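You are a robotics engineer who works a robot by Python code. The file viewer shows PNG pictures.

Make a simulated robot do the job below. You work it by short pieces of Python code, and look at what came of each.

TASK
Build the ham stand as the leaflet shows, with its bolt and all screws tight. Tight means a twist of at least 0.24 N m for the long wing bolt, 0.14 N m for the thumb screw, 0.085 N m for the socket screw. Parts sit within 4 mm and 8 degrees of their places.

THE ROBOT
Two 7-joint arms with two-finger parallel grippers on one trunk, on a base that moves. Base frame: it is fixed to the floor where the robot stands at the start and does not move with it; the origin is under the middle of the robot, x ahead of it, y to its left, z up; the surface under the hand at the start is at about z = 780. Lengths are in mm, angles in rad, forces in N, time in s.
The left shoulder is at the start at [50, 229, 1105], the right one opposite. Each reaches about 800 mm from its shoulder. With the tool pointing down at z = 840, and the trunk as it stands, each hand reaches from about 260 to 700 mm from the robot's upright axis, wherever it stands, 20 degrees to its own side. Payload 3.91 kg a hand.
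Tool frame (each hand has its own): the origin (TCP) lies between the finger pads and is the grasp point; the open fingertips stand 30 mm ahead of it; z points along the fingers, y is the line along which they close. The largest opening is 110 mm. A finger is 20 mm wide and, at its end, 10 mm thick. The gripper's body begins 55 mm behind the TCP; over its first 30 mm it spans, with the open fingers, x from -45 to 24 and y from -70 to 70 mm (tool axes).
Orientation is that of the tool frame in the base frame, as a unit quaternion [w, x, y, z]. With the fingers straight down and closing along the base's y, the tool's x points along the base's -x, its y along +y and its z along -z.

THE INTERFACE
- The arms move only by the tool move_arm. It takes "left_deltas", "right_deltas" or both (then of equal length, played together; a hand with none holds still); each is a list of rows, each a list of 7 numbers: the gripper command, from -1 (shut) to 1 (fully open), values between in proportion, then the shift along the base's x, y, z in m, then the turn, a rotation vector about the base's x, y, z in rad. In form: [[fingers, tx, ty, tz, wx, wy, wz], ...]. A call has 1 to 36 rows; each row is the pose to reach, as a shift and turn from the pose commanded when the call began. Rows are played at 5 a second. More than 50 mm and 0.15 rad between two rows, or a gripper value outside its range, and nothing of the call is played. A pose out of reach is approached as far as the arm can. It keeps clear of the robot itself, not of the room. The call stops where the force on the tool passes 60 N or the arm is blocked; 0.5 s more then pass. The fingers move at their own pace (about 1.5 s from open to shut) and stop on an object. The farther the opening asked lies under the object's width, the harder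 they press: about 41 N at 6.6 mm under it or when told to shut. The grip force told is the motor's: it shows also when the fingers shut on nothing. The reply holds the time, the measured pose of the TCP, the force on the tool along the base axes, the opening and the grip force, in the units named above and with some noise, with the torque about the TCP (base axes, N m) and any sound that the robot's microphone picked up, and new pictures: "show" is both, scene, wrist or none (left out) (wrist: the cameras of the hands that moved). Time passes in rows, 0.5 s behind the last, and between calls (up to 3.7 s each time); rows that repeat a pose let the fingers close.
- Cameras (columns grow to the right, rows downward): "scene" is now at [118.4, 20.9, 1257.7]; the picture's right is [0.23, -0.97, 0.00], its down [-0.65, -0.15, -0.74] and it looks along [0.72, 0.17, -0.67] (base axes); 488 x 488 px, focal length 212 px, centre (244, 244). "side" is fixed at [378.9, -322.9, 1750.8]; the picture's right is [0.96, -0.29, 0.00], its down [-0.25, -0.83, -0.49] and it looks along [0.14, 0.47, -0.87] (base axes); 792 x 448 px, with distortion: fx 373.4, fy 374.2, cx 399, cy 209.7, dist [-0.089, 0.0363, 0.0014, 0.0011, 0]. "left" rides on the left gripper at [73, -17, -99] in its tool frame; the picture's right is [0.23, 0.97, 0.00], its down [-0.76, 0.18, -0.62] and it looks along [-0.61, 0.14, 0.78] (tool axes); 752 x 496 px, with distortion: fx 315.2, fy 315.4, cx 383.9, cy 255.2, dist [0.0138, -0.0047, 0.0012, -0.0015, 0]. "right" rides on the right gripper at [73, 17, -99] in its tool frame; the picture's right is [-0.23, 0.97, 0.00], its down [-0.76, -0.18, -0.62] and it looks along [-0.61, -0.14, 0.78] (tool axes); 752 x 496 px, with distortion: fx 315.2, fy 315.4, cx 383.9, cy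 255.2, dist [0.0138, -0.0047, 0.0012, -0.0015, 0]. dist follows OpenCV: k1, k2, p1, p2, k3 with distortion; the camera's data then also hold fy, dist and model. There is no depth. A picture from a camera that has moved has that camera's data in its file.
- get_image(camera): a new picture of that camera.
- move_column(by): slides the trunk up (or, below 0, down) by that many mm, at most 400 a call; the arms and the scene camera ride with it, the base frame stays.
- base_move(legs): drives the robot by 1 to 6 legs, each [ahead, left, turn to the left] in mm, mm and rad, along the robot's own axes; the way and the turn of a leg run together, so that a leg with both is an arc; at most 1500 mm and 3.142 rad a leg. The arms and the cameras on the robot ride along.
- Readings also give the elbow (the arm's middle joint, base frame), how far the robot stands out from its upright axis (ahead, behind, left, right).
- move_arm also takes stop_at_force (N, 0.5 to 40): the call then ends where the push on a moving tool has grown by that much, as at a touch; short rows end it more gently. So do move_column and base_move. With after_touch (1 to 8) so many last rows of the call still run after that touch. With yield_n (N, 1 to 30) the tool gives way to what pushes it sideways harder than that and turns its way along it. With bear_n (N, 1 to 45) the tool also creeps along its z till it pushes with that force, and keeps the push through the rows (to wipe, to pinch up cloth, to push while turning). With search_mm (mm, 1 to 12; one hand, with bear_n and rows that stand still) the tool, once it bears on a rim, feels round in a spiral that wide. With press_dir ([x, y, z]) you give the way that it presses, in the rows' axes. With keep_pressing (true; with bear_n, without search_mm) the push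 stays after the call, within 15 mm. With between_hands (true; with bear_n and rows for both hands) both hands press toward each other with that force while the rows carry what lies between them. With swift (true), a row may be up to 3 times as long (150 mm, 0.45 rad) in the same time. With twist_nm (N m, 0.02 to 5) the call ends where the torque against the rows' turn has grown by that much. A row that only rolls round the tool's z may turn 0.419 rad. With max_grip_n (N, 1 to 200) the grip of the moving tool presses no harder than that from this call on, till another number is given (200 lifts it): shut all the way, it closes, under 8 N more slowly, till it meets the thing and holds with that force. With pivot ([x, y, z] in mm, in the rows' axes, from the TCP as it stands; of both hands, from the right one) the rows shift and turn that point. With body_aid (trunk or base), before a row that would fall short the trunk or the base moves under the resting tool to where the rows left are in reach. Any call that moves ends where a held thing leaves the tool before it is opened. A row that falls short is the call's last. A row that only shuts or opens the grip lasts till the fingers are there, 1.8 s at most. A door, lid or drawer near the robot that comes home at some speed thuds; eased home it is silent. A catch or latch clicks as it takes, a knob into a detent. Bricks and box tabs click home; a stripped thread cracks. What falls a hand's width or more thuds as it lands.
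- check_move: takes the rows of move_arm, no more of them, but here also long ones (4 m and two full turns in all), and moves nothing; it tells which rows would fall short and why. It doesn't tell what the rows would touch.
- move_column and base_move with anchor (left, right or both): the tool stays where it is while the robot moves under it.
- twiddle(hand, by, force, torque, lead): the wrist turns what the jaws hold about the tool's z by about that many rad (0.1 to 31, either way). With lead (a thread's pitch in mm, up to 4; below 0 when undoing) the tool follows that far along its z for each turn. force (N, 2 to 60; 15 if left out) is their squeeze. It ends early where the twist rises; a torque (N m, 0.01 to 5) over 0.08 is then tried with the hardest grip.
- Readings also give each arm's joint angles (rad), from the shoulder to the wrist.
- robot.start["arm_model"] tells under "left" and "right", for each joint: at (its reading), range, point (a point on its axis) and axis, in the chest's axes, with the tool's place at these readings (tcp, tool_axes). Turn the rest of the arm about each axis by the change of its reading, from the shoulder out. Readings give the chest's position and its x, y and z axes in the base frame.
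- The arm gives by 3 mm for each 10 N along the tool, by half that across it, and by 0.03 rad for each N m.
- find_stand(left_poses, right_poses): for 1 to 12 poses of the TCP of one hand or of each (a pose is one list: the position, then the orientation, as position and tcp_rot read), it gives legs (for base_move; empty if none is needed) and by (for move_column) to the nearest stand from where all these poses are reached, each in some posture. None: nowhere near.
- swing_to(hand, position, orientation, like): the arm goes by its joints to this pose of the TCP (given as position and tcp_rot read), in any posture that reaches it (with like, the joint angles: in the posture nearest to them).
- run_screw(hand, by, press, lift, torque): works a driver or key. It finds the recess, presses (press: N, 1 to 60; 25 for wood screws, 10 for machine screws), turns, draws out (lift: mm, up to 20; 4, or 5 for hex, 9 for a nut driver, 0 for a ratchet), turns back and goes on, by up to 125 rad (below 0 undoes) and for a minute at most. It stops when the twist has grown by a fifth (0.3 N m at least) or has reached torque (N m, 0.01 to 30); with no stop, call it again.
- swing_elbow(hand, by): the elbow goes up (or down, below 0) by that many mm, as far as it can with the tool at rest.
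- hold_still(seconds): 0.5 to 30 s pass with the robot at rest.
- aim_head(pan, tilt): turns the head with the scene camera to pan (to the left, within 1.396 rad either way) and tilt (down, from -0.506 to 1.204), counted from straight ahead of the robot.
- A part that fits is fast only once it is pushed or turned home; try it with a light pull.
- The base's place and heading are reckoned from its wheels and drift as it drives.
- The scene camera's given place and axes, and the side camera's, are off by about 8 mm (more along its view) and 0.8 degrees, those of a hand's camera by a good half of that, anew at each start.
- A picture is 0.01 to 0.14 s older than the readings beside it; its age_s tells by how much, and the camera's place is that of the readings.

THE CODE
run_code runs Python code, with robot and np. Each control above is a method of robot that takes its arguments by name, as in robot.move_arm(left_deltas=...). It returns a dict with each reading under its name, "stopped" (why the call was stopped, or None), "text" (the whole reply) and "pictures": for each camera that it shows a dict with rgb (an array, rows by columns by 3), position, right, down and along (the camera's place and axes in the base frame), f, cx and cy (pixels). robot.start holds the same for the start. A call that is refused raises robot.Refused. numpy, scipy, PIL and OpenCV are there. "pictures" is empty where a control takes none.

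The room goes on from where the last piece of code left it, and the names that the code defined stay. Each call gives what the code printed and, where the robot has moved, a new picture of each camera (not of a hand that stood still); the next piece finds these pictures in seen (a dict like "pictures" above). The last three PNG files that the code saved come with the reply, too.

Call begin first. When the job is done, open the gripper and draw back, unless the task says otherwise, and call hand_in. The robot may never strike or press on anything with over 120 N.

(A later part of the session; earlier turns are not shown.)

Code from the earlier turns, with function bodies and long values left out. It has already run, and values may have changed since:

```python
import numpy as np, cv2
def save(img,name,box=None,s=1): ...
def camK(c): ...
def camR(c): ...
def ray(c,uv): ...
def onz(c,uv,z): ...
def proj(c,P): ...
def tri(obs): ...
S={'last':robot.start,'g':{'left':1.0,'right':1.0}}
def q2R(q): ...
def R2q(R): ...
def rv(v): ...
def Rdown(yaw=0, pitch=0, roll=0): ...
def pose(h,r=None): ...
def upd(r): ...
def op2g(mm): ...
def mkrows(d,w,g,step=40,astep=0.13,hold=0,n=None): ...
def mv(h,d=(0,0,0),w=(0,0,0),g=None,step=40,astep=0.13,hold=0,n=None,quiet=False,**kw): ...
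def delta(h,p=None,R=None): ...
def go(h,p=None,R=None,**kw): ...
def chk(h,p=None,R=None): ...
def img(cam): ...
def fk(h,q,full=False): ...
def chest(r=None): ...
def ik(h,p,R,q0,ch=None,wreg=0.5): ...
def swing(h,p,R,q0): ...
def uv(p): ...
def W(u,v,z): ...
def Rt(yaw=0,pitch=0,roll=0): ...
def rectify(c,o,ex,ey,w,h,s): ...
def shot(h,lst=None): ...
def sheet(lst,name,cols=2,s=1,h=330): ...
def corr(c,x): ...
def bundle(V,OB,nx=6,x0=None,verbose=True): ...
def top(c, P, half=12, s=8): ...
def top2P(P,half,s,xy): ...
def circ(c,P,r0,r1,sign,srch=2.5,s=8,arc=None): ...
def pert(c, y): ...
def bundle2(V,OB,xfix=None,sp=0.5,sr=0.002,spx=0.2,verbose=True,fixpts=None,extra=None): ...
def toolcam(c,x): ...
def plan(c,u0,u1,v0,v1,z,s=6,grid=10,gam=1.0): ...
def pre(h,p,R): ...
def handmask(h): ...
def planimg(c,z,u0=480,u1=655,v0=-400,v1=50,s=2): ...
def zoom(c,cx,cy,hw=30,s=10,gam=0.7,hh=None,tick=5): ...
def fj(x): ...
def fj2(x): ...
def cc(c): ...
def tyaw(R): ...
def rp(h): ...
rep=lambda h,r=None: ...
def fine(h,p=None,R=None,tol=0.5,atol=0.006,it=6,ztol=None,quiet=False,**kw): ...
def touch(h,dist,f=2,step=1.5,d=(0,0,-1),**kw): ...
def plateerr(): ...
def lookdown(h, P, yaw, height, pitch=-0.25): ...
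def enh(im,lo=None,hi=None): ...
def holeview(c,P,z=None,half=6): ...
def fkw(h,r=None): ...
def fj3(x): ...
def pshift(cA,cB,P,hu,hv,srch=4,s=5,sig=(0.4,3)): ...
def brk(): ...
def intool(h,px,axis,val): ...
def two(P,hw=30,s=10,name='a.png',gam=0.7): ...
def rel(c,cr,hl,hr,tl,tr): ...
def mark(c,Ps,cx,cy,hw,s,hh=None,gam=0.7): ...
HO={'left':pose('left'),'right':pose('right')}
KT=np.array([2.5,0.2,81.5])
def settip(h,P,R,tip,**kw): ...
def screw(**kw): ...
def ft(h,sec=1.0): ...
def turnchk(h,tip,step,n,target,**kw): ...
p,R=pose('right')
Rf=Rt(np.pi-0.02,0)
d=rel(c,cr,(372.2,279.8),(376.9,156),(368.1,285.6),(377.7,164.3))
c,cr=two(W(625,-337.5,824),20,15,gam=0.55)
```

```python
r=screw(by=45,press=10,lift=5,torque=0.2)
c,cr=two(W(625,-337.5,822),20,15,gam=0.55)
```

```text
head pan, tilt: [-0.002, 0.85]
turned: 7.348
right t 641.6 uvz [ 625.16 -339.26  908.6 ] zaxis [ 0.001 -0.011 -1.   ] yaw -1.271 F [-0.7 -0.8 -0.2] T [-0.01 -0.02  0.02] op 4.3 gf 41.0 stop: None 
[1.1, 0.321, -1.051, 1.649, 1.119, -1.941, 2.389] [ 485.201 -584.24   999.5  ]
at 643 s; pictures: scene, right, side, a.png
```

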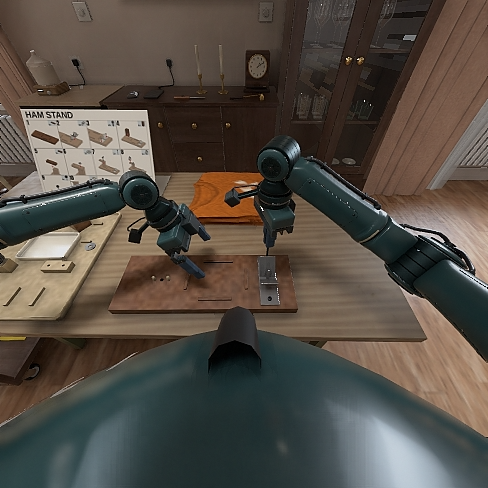

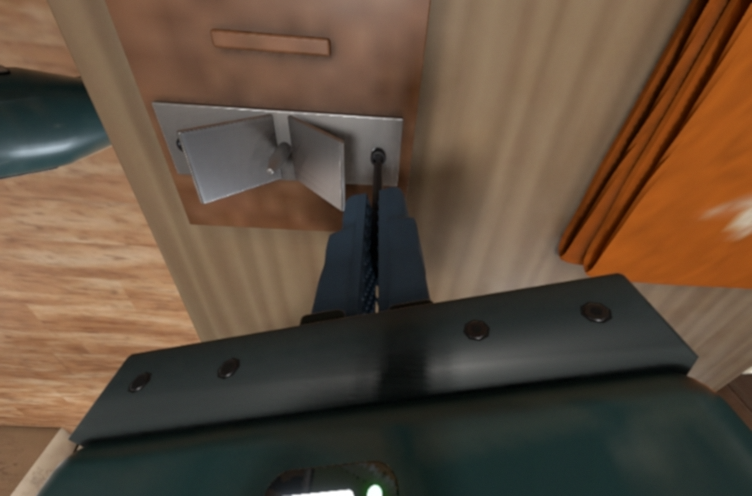

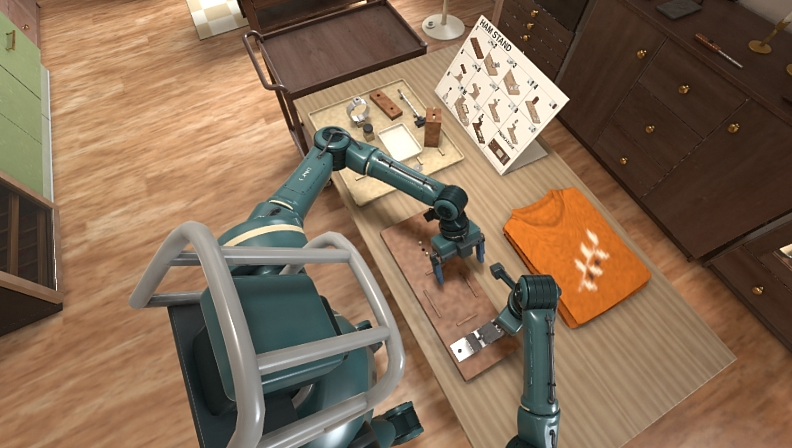

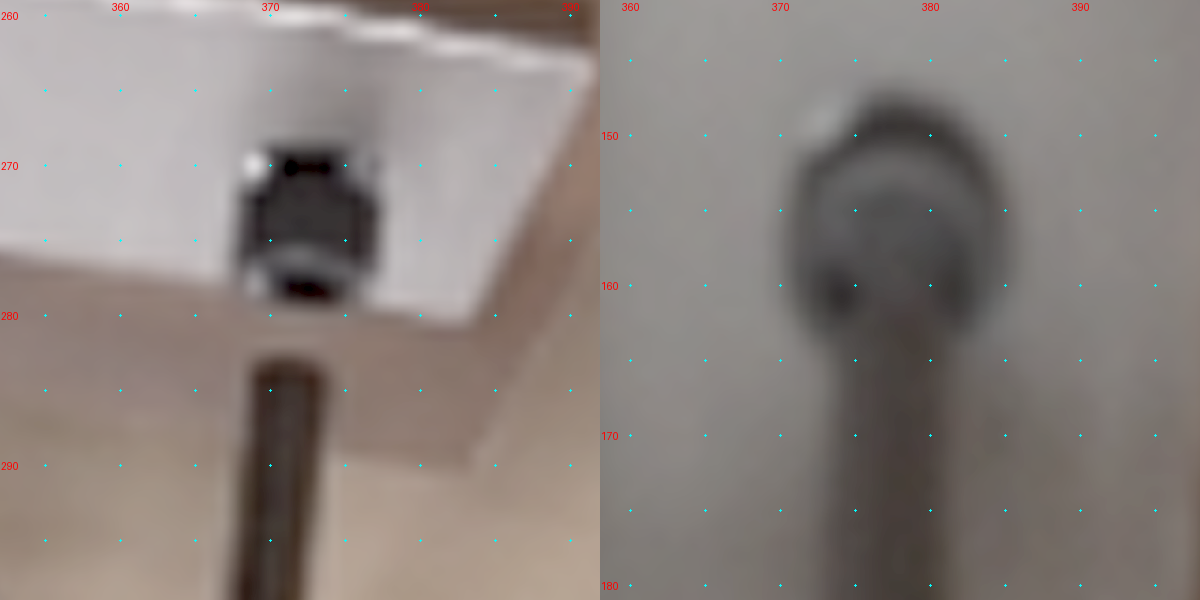

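```python
d=rel(c,cr,(372.4,278.1),(377.8,158.5),(371.2,283.6),(377.7,164.3))
p,R=pose('right');tipF=p+R@KT+np.array([d[0],d[1],0]);print(uv(tipF))
settip('right',tipF+[0,0,1],Rt(0.9,0),KT,tol=5,atol=.1,it=1)
settip('right',tipF+[0,0,-1],Rf,KT,tol=0.6,it=5);print(S['last']['right_joint angles'])
c,cr=two(W(625,-337.5,822),20,15,gam=0.55)
```

```text
hole [ 624.708 -336.602  821.046] [0.01, 0.01] tip [ 624.576 -338.19   826.068] [0.2, 0.2] tip-hole [-0.132 -1.588  5.023]
[ 624.852 -335.345  825.877]
right t 646.7 uvz [ 626.41 -333.6   910.1 ] zaxis [ 0.001  0.004 -1.   ] yaw 0.897 F [ 0.5  0.5 -0.1] T [ 0.02 -0.01 -0.01] op 4.3 gf 41.5 stop: None 
right t 652.8 uvz [ 620.42 -335.45  905.4 ] zaxis [ 0.004 -0.    -1.   ] yaw -3.161 F [-0.  -0.6  0. ] T [-0.   -0.02 -0.01] op 4.3 gf 40.9 stop: None 
[1.395, 0.417, -1.456, 1.663, 1.412, -1.627, -1.895]
at 654 s; pictures: scene, right, side, a.png
```

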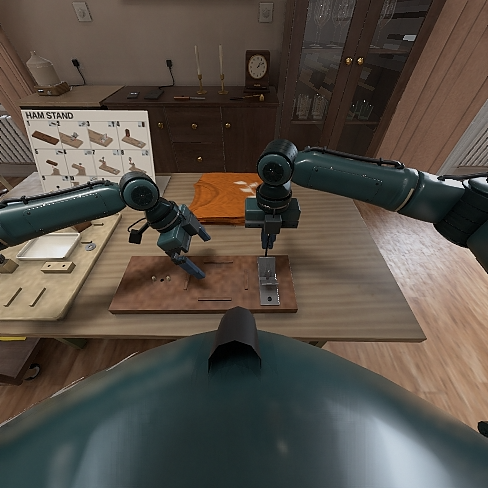

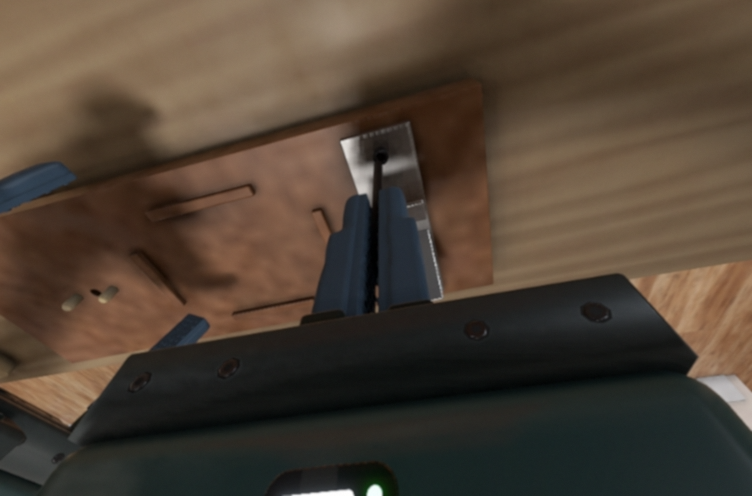

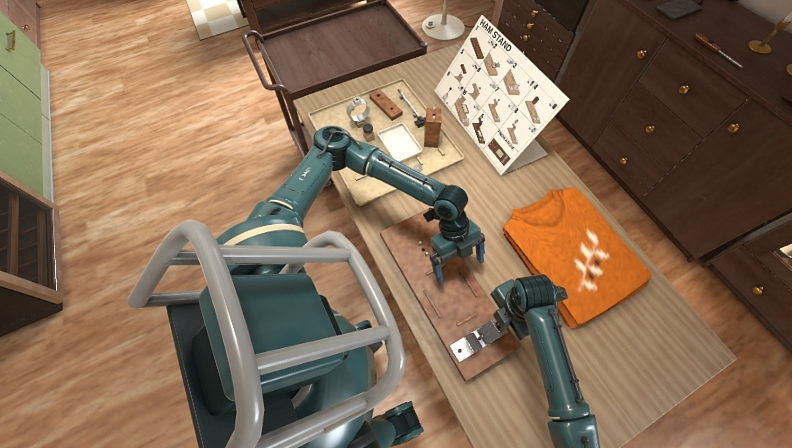

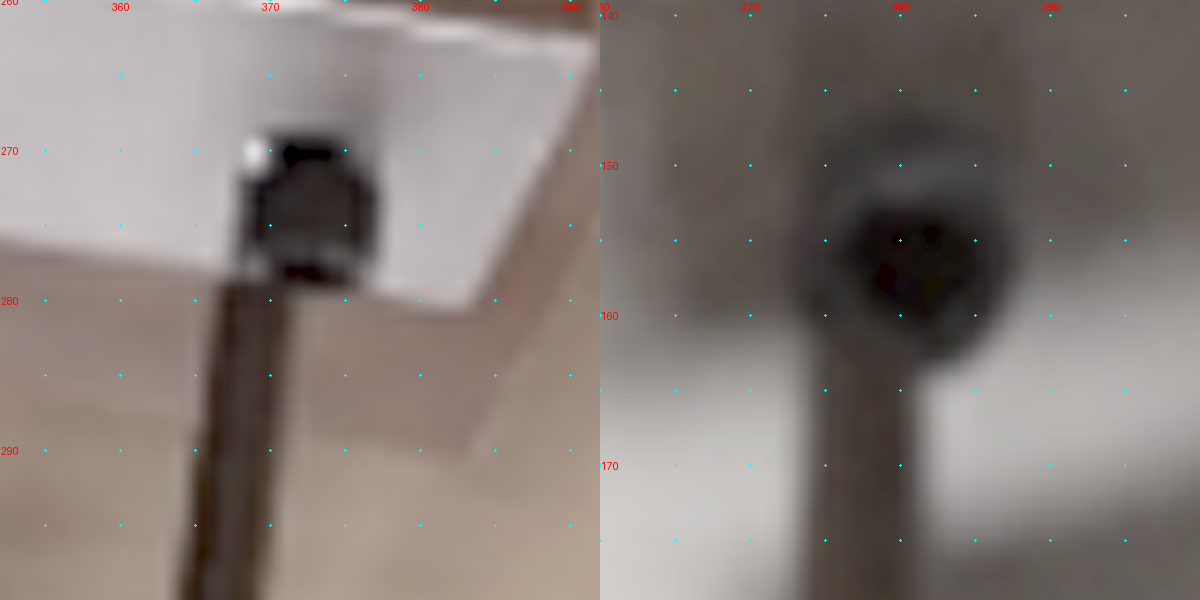

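```python
d=rel(c,cr,(372.4,278.1),(380.9,157),(369.1,279.5),(377.7,164.3))
mv('right',[d[0],d[1],d[2]+5],hold=2)
c,cr=two(W(625,-337.5,822),20,15,gam=0.55)
```

```text
hole [ 625.16  -338.038  820.228] [0.32, 0.32] tip [ 622.111 -335.35   823.138] [0.55, 0.55] tip-hole [-3.049  2.689  2.911]
right t 654.4 uvz [ 623.16 -337.53  908.5 ] zaxis [ 0.004 -0.    -1.   ] yaw -3.161 F [-0.1 -0.4 -0.1] T [-0.02  0.02  0.  ] op 4.3 gf 40.5 stop: None
at 655 s; pictures: scene, side, a.png
```

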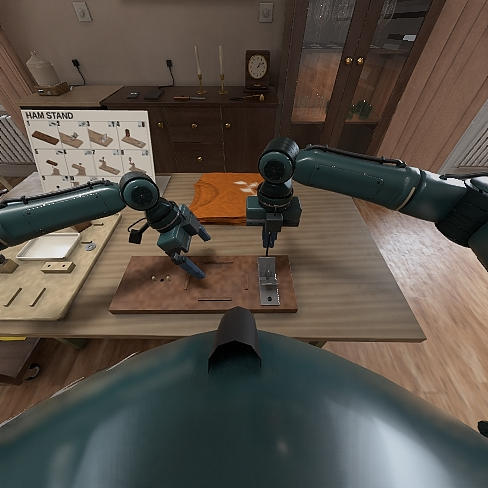

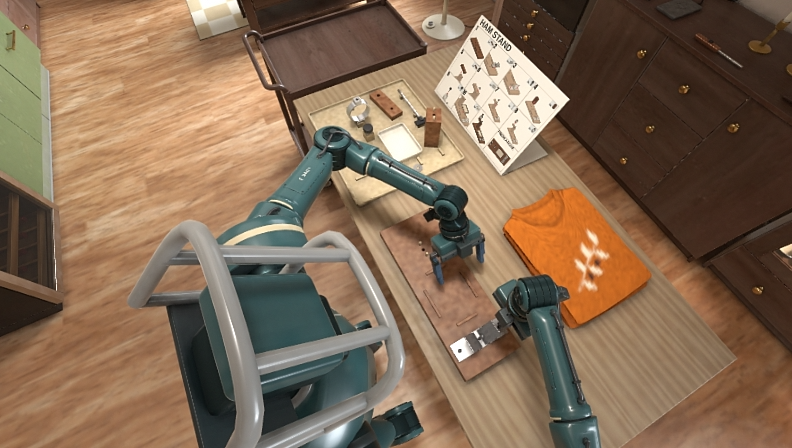

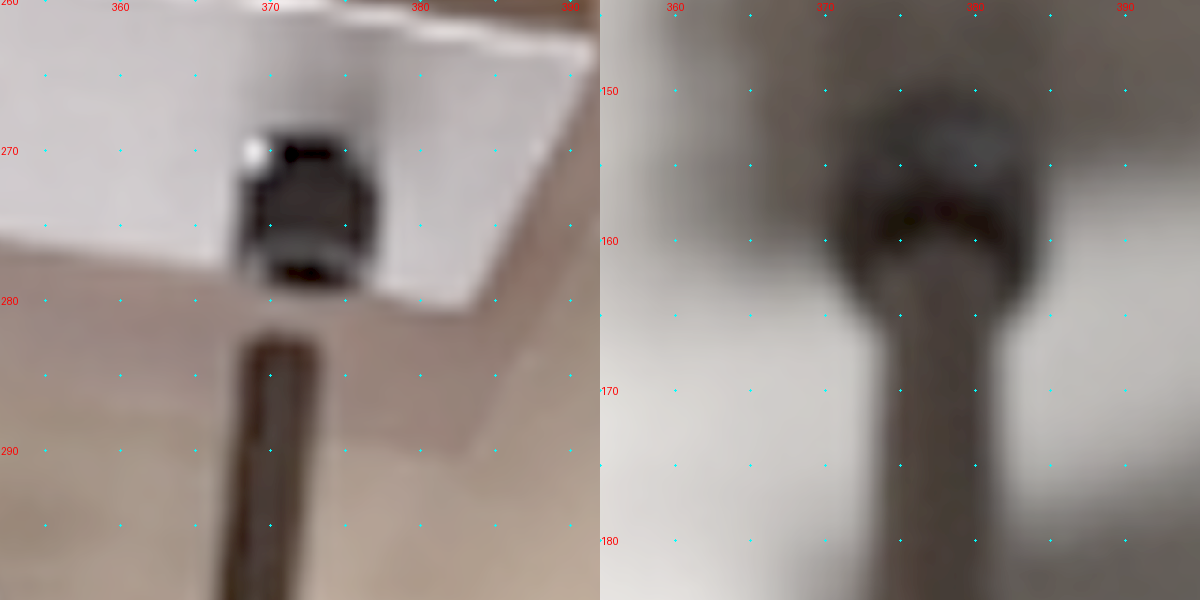

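```python
mv('right',W(0.6,0,0),hold=2)
c,cr=two(W(625,-337.5,822),20,15,'b.png',gam=0.55)
r=screw(by=45,press=10,lift=5,torque=0.2)
c,cr=two(W(625,-337.5,822),20,15,gam=0.55)
```

```text
right t 656.1 uvz [ 624.48 -337.59  907.7 ] zaxis [ 0.004 -0.    -1.   ] yaw -3.161 F [-0.8  0.2 -0.7] T [ 0.04  0.   -0.01] op 4.3 gf 41.4 stop: None 
head pan, tilt: [-0.002, 0.85]
turned: 13.526
stopped: the twist has grown
right t 695.1 uvz [ 625.3  -337.56  895.7 ] zaxis [-0.002  0.008 -1.   ] yaw 2.342 F [0.  0.2 1.1] T [0.   0.   0.02] op 4.5 gf 41.0 stop: the twist has grown 
[1.354, 0.417, -1.422, 1.646, 1.382, -1.637, -1.14] [ 501.531 -609.386 1069.1  ]
at 696 s; pictures: scene, right, side, b.png, a.png
```

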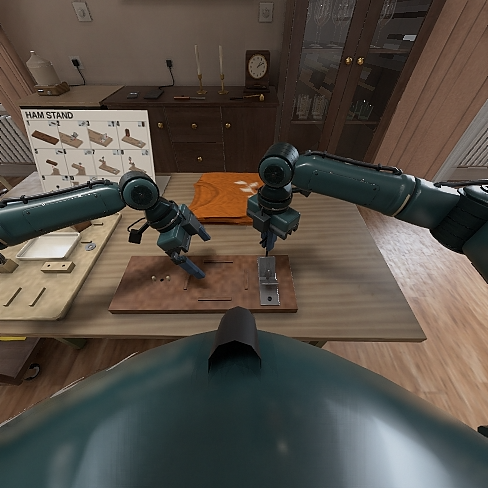

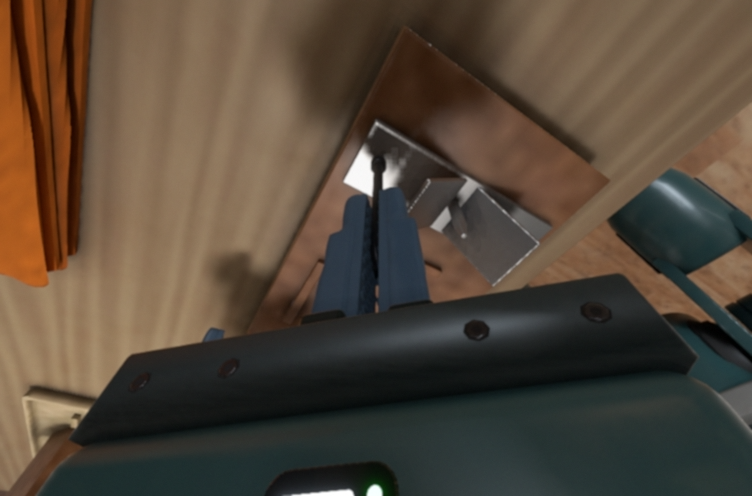

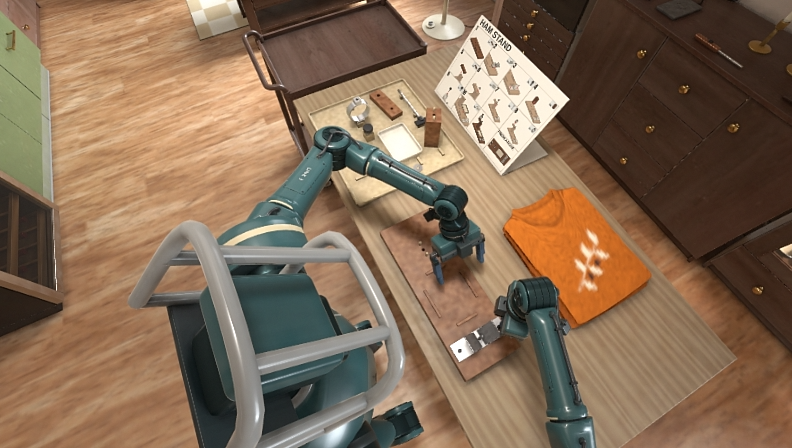

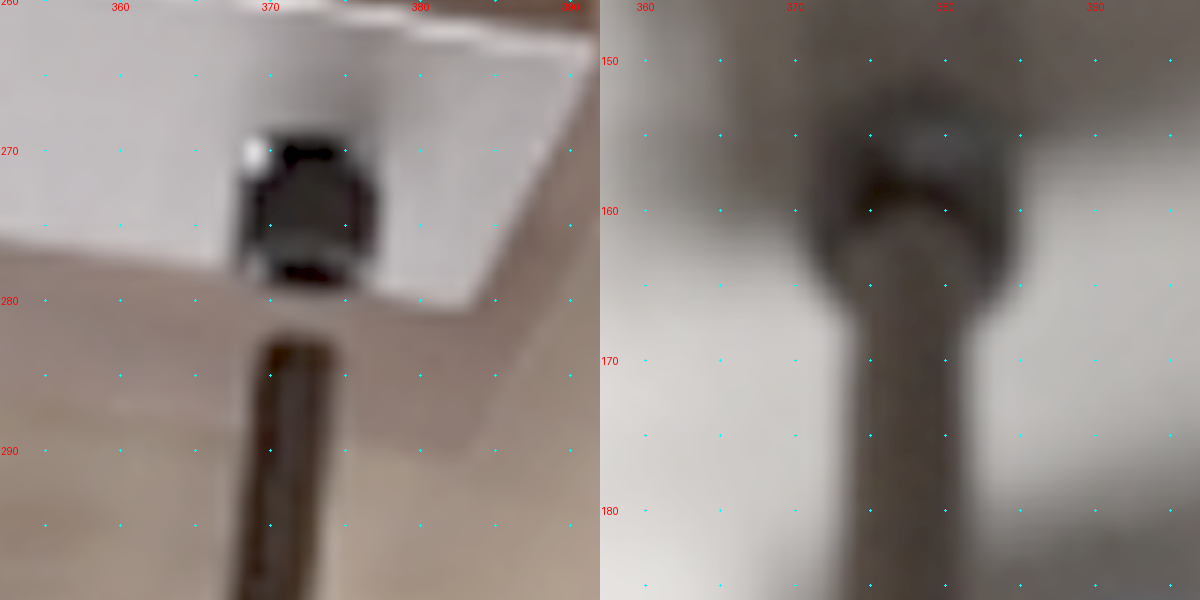

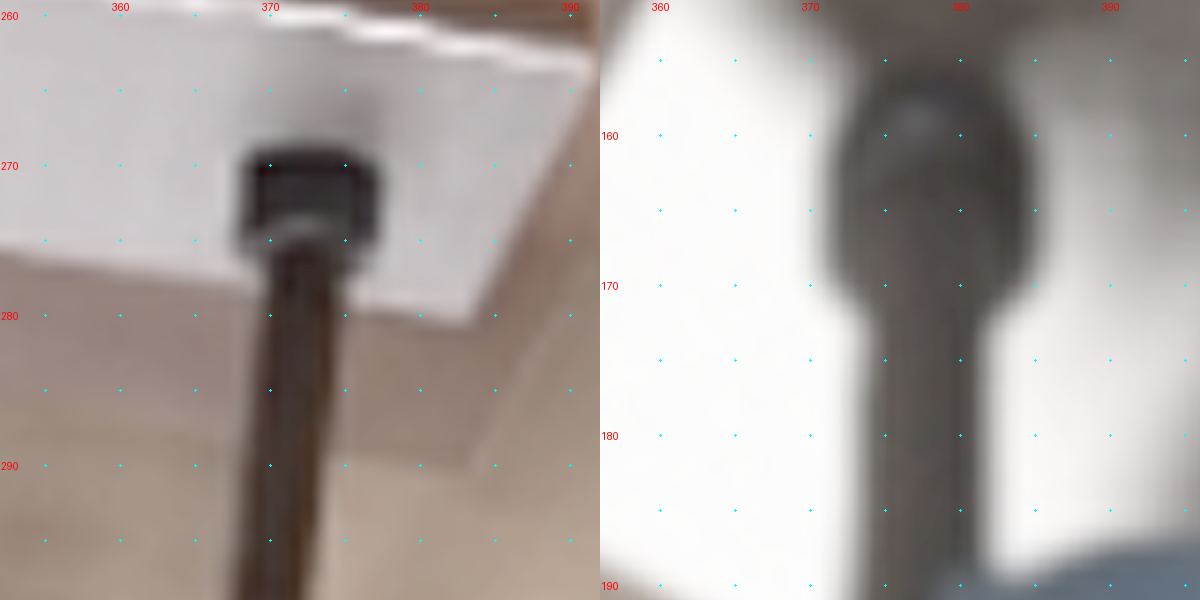

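```python
mv('right',(0,0,-1.2),hold=2)
turnchk('right',KT,0.04,6,0.155)
```

```text
right t 696.8 uvz [ 625.71 -337.54  895.6 ] zaxis [-0.005  0.007 -1.   ] yaw 2.340 F [-1.2 -0.8  4.1] T [-0.07  0.14  0.02] op 4.5 gf 40.2 stop: None 
0 yaw 2.305 [ 625.6 -337.4  895.6] F [-0.8 -0.4  3.8] T [-0.008  0.077  0.02 ] None
1 yaw 2.265 [ 625.6 -337.4  895.6] F [-0.6 -0.2  3.9] T [-0.067  0.037  0.04 ] None
2 yaw 2.224 [ 625.5 -337.3  895.6] F [-1.  -0.2  4.2] T [-0.06  -0.012  0.157] None
at 703 s; pictures: scene, right, side
```

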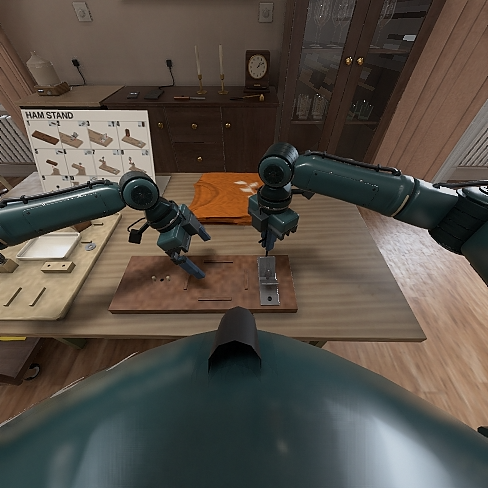

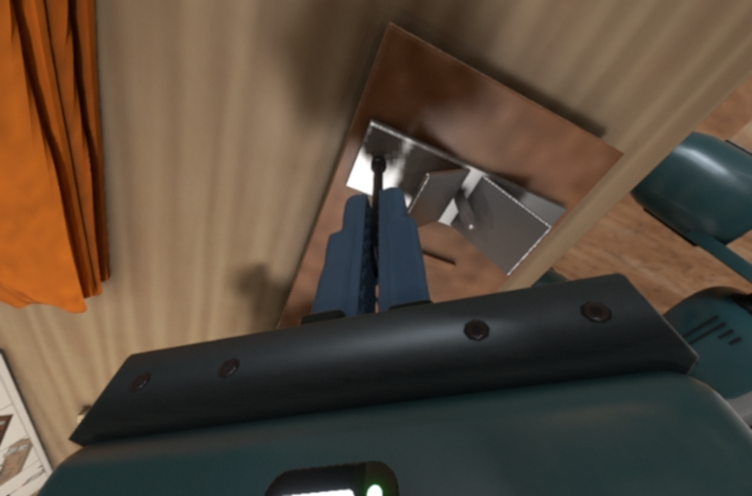

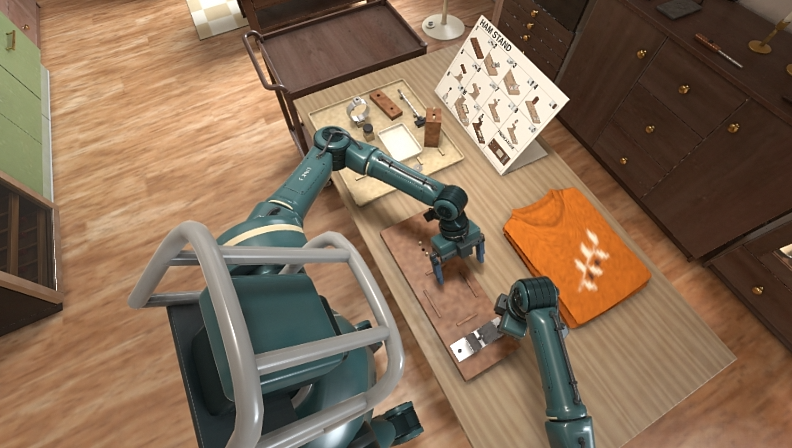

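```python
turnchk('right',KT,0.025,1,0.155)
p,R=pose('right');mv('right',(0,0,0),(0,0,0.085),pivot=[float(x) for x in R@KT],hold=2)
mv('right',(0,0,12),step=2,hold=1,stop_at_force=8)
mv('right',(0,0,70),step=20)
go('right',W(600,-520,1010),Rt(1.0,0))
ims=[]
for u in(520,615):
    go('left',W(u+ (0 if u>600 else 5),-300,905),Rt(-np.pi/2,0.45))
    go('left',W(u+ (0 if u>600 else 5),-290,868),Rt(-np.pi/2,0.6),step=15,stop_at_force=3) if False else None
    c=cc(shot('left'));P_=W(509.3,-338.3,815) if u<600 else W(625,-337.5,815);ims.append(zoom(c,*proj(c,P_),20,15,0.6))
save(np.hstack(ims),'a.png')
```

```text
0 yaw 2.205 [ 625.7 -337.1  895.6] F [-2.1 -0.2  4. ] T [-0.066  0.075  0.15 ] None
right t 705.6 uvz [ 625.68 -337.22  895.6 ] zaxis [-0.007  0.004 -1.   ] yaw 2.275 F [-1.2 -0.3  4. ] T [-0.05  0.03  0.  ] op 4.5 gf 40.9 stop: None 
right t 707.2 uvz [ 623.91 -337.38  906.8 ] zaxis [ 0.002  0.003 -1.   ] yaw 2.284 F [ 0.6  1.1 -0.8] T [-0.01 -0.01  0.02] op 4.5 gf 41.3 stop: None 
right t 708.5 uvz [ 625.03 -336.89  977.7 ] zaxis [ 0.     0.004 -1.   ] yaw 2.286 F [ 0.9 -0.5  0. ] T [-0.02  0.   -0.02] op 4.5 gf 41.4 stop: None 
right t 710.9 uvz [ 601.37 -520.55 1009.1 ] zaxis [ 0.002  0.001 -1.   ] yaw 0.994 F [-1.   0.1 -0.7] T [ 0.02  0.03 -0.01] op 4.5 gf 41.1 stop: None 
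left t 712.4 uvz [ 524.44 -299.05  906.1 ] zaxis [ 0.003 -0.437 -0.9  ] yaw -1.566 F [ 0.7  0.3 -0.1] T [-0.04 -0.02 -0.02] op 109.8 gf 0.0 stop: None 
left t 713.9 uvz [ 615.06 -300.48  904.  ] zaxis [-0.003 -0.437 -0.899] yaw -1.576 F [-0.4  0.3 -0.5] T [-0.01  0.    0.01] op 109.8 gf 0.1 stop: None
at 714 s; pictures: scene, right, left, side, a.png
```

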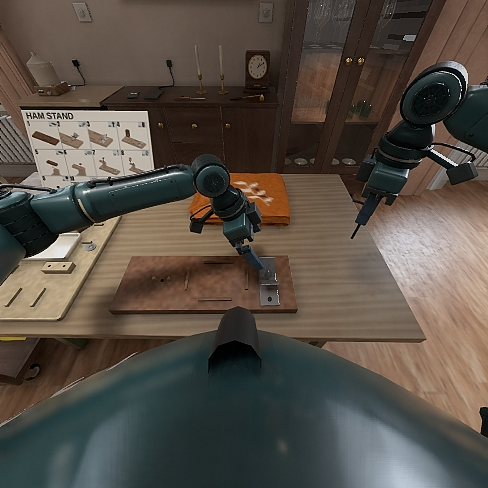

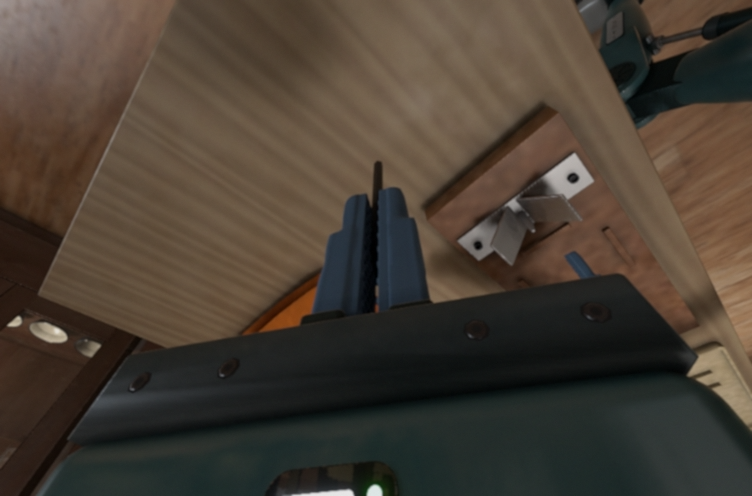

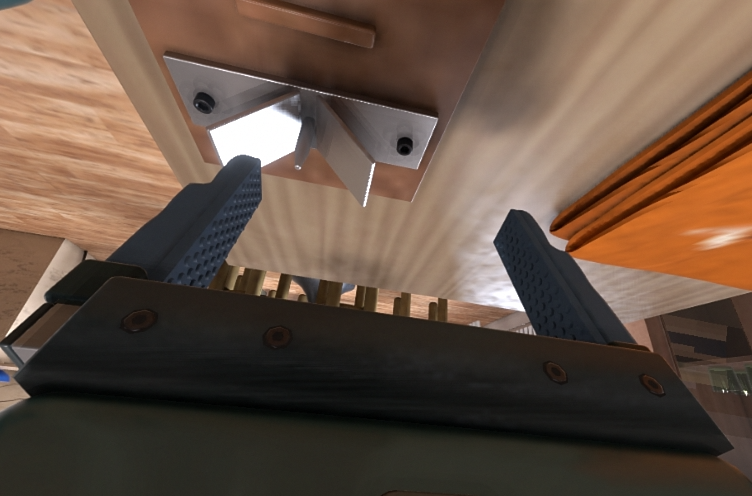

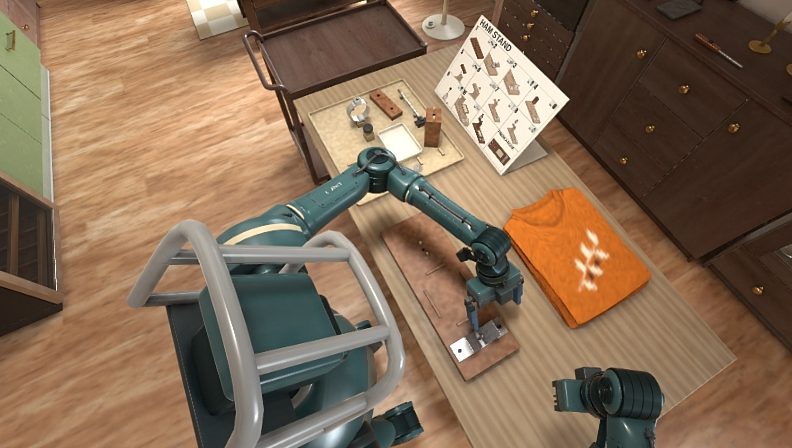

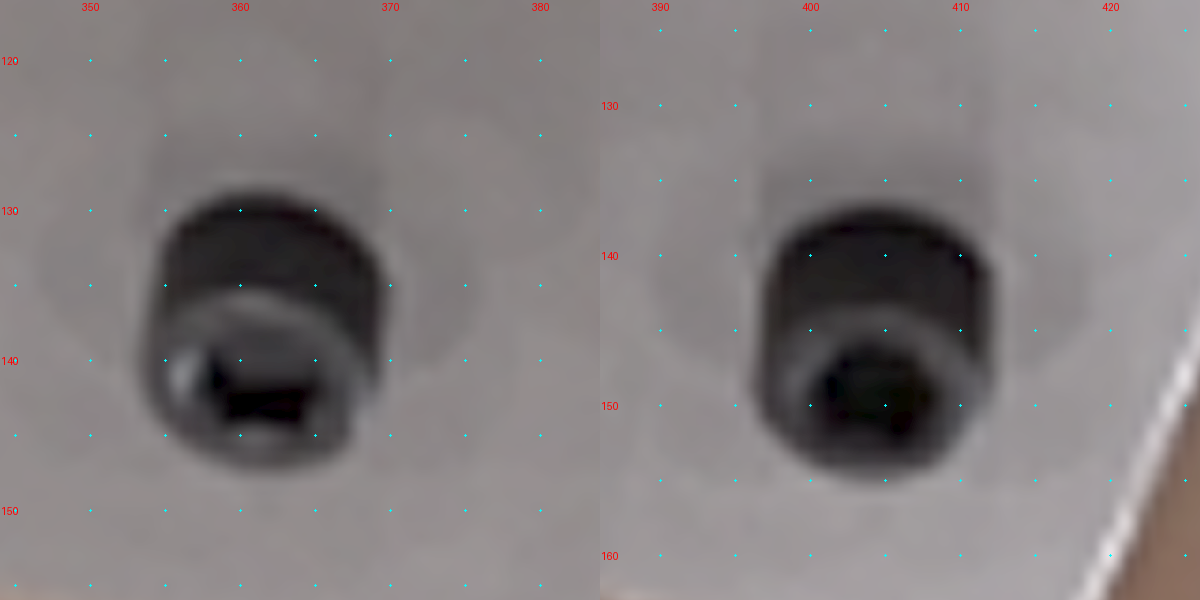

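```python
go('left',W(560,-300,930),Rt(-0.6,0),g=-0.95)
go('left',W(505,-338,900),Rt(0,0))
def probe(h,u,v,z0,dist=10,R=None):
    go(h,W(u,v,z0+8),R,quiet=True,step=20);go(h,W(u,v,z0),R,quiet=True,hold=1)
    touch(h,dist,2.5,0.6,quiet=True);mv(h,(0,0,-1),hold=2,quiet=True);z=pose(h)[0][2];f=S['last'][h+'_ft_force'][2]
    print('probe',u,v,'z',z,'F',f);mv(h,(0,0,15),quiet=True);return z
probe('left',505,-338,853,R=Rt(0,0));probe('left',505,-377,843,R=Rt(0,0))
go('left',W(505,-377,905));go('left',W(630,-377,905))
probe('left',630,-377,843,R=Rt(0,0));probe('left',630,-338,853,R=Rt(0,0))
go('left',W(630,-338,920))
```

```text
left t 716.7 uvz [ 559.04 -298.51  930.9 ] zaxis [-0.002  0.005 -1.   ] yaw -0.599 F [ 0.2  0.4 -0.1] T [-0.03  0.01  0.01] op 1.8 gf 0.1 stop: None 
left t 718.1 uvz [ 506.   -340.21  899.9 ] zaxis [-0.    -0.002 -1.   ] yaw 0.000 F [0.3 0.9 0.5] T [ 0.02 -0.02  0.  ] op 1.8 gf 0.1 stop: None 
probe 505 -338 z 848.8 F 2.7
probe 505 -377 z 837.1 F 2.6
left t 731.1 uvz [ 505.21 -377.8   903.7 ] zaxis [-0.004  0.    -1.   ] yaw -0.004 F [0.9 0.2 0.6] T [ 0.04 -0.03  0.02] op 1.8 gf 0.0 stop: None 
left t 732.3 uvz [ 630.16 -375.99  905.1 ] zaxis [-0.008  0.001 -1.   ] yaw -0.004 F [-0.7  0.2  0.1] T [ 0.05 -0.03  0.02] op 1.8 gf 0.1 stop: None 
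probe 630 -377 z 839.0 F 2.2
probe 630 -338 z 848.3 F 2.4
left t 744.4 uvz [ 629.36 -338.18  921.2 ] zaxis [-0.004 -0.002 -1.   ] yaw -0.004 F [-0.3 -1.2  0.3] T [-0.03  0.01  0.  ] op 1.9 gf 0.0 stop: None
at 744 s; pictures: scene, left, side
```

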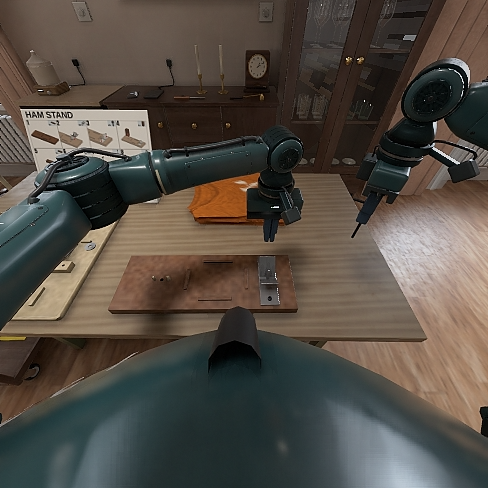

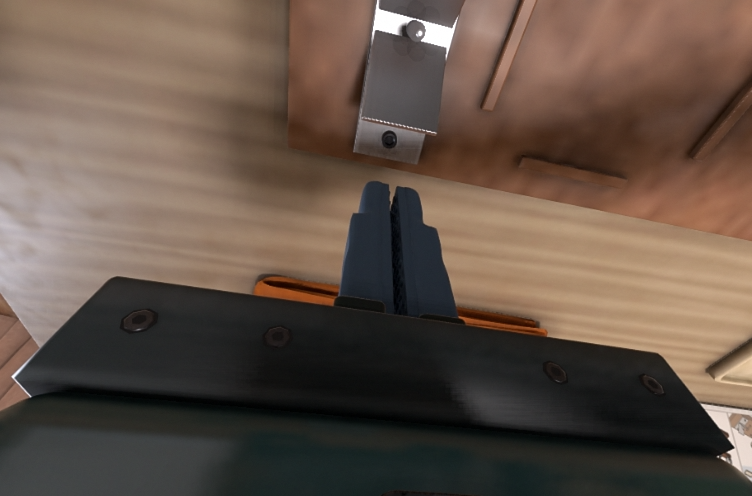

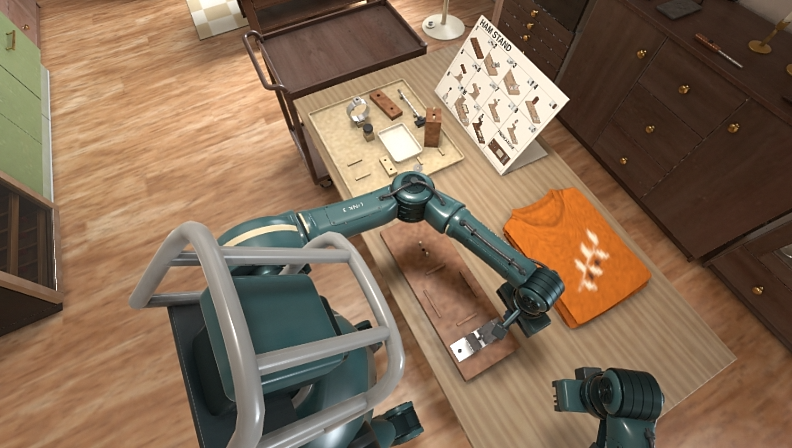

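```python
go('left',W(600,-300,950),Rt(-1.0,0.4))
Rl=Rt(-np.pi/2,1.1)
ims=[]
for u,P_ in((492,W(509.3,-338.3,815)),(645,W(625,-337.5,815))):
    go('left',W(u,-335,930),Rl);print(uv(S['last']['left_elbow']),S['last']['left_joint angles'])
    go('left',W(u,-335,868),Rl,step=10,stop_at_force=4)
    c=cc(shot('left'));print(uv(c['position']));ims.append(zoom(c,*proj(c,P_),30,11,0.7))
    go('left',W(u,-335,935),Rl)
save(np.hstack(ims),'a.png')
```

```text
left t 746.6 uvz [ 600.28 -298.92  949.8 ] zaxis [ 0.221 -0.327 -0.919] yaw -0.997 F [-0.3 -0.1  0.7] T [-0.02  0.02  0.  ] op 1.9 gf 0.1 stop: None 
left t 748.4 uvz [ 491.99 -334.31  929.3 ] zaxis [-0.004 -0.891 -0.453] yaw -1.573 F [ 1.2  0.1 -0.5] T [ 0.01 -0.   -0.02] op 1.9 gf 0.0 stop: None 
[ 447.834  135.939 1014.3  ] [1.098, 0.67, -1.48, 2.162, 1.337, -0.511, -0.204]
left t 751.3 uvz [ 493.15 -335.15  869.4 ] zaxis [-0.003 -0.891 -0.455] yaw -1.576 F [-0.  -0.2  1. ] T [-0.02 -0.01 -0.02] op 1.9 gf 0.0 stop: None 
[ 474.751 -217.601  853.457]
left t 752.6 uvz [ 490.53 -336.46  934.3 ] zaxis [-0.003 -0.889 -0.457] yaw -1.575 F [-0.4 -0.7  1.1] T [-0.01  0.    0.01] op 1.9 gf 0.2 stop: None 
left t 753.9 uvz [ 645.18 -334.65  929.5 ] zaxis [ 0.    -0.89  -0.455] yaw -1.571 F [ 1.  -0.1  0.3] T [ 0.    0.01 -0.02] op 1.9 gf 0.1 stop: None 
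[ 474.481   81.153 1009.5  ] [1.112, 0.485, -1.292, 1.576, 1.916, -0.738, -0.869]
left t 756.7 uvz [ 645.12 -335.45  869.7 ] zaxis [-0.    -0.893 -0.45 ] yaw -1.569 F [ 0.3 -0.6  0. ] T [-0.01 -0.02  0.01] op 1.9 gf 0.0 stop: None 
[ 626.768 -216.35   852.177]
left t 758.0 uvz [ 644.59 -334.53  932.5 ] zaxis [ 0.004 -0.892 -0.451] yaw -1.565 F [-0.7 -0.6 -0.5] T [0.06 0.01 0.01] op 1.9 gf 0.0 stop: None
at 758 s; pictures: scene, left, side, a.png
```

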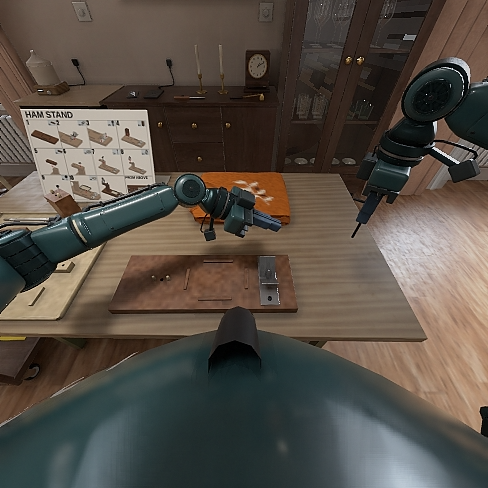

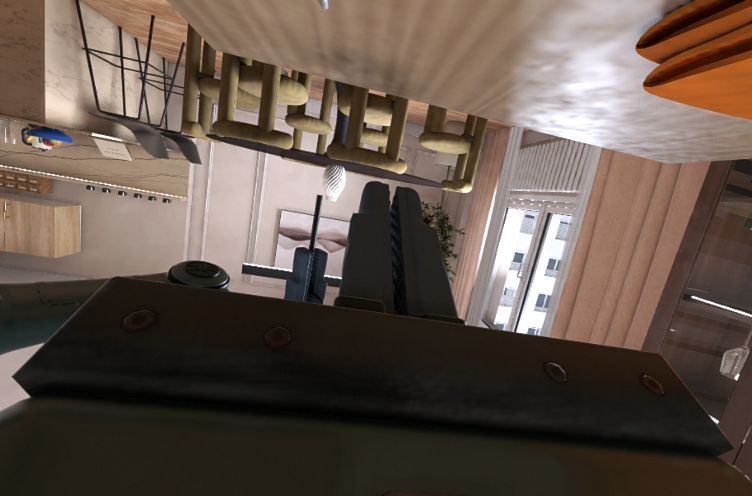

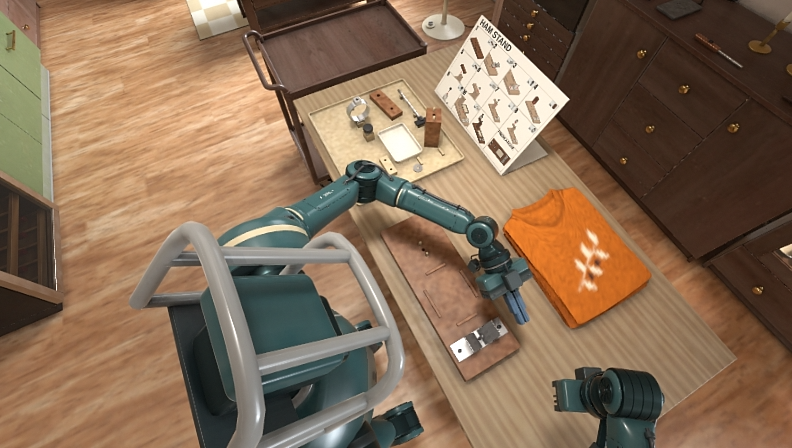

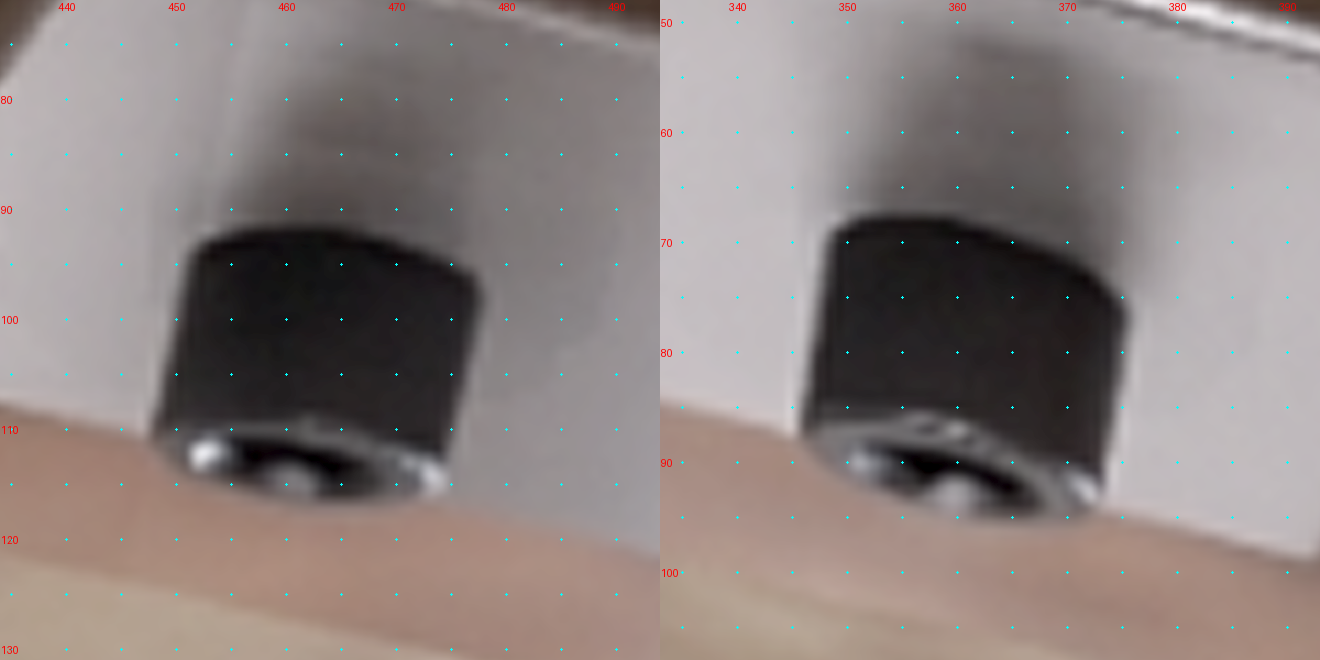

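```python
go('left',W(600,-200,980),Rt(-1.0,1.2),g=op2g(40))
pl,Rl=HO['left'];pr,Rr=HO['right']
go('left',pl-Rl[:,2]*60,Rl);print(uv(S['last']['left_elbow']),S['last']['left_joint angles'])
go('right',pr+W(0,-120,20),Rr);fine('right',pr,Rr,tol=0.8,it=5,step=25)
go('left',pl-Rl[:,2]*15,Rl,step=15,stop_at_force=3)
fine('left',pl,Rl,tol=0.7,it=5,step=5)
c=cc(shot('left'));cr=cc(shot('right'))
p,R=pose('left');kp=[p+R@np.array([x,0,28.5]) for x in(-30,-10,10,28)]
save(np.hstack([mark(c,kp,395,190,45,7,hh=60),mark(cr,kp,380,180,45,7,hh=60)]),'a.png')
```

```text
left t 759.5 uvz [ 600.09 -199.19  980.9 ] zaxis [ 0.503 -0.784 -0.363] yaw -1.002 F [ 0.5 -1.   1.8] T [ 0.05 -0.   -0.01] op 39.7 gf 0.1 stop: None 
left t 761.1 uvz [ 587.08 -170.74  975.7 ] zaxis [ 0.875 -0.484 -0.005] yaw -0.505 F [-1.1  0.8  0.1] T [-0.01 -0.01  0.01] op 39.7 gf 0.0 stop: None 
[257.812 156.908 897.9  ] [0.098, 0.754, -0.649, 2.405, -0.374, -0.595, 0.977]
right t 762.7 uvz [ 664.05 -332.66 1050.3 ] zaxis [ 0.004 -0.    -1.   ] yaw 1.071 F [-0.2  0.5 -0.7] T [-0.03  0.01  0.01] op 4.4 gf 40.7 stop: None 
right t 766.6 uvz [ 665.31 -210.17 1030.2 ] zaxis [-0.001  0.002 -1.   ] yaw 1.073 F [ 0.3  0.5 -0.1] T [ 0.   -0.03  0.02] op 4.4 gf 40.7 stop: None 
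left t 768.7 uvz [ 627.13 -191.1   975.8 ] zaxis [ 0.876 -0.482 -0.003] yaw -0.502 F [ 0.1 -0.4  0.2] T [0.04 0.02 0.  ] op 39.7 gf 0.0 stop: None 
left t 772.3 uvz [ 641.25 -201.    975.1 ] zaxis [ 0.874 -0.485 -0.008] yaw -0.507 F [0.6 0.1 0.1] T [ 0.01 -0.   -0.02] op 39.7 gf 0.1 stop: None
at 773 s; pictures: scene, right, left, side, a.png
```

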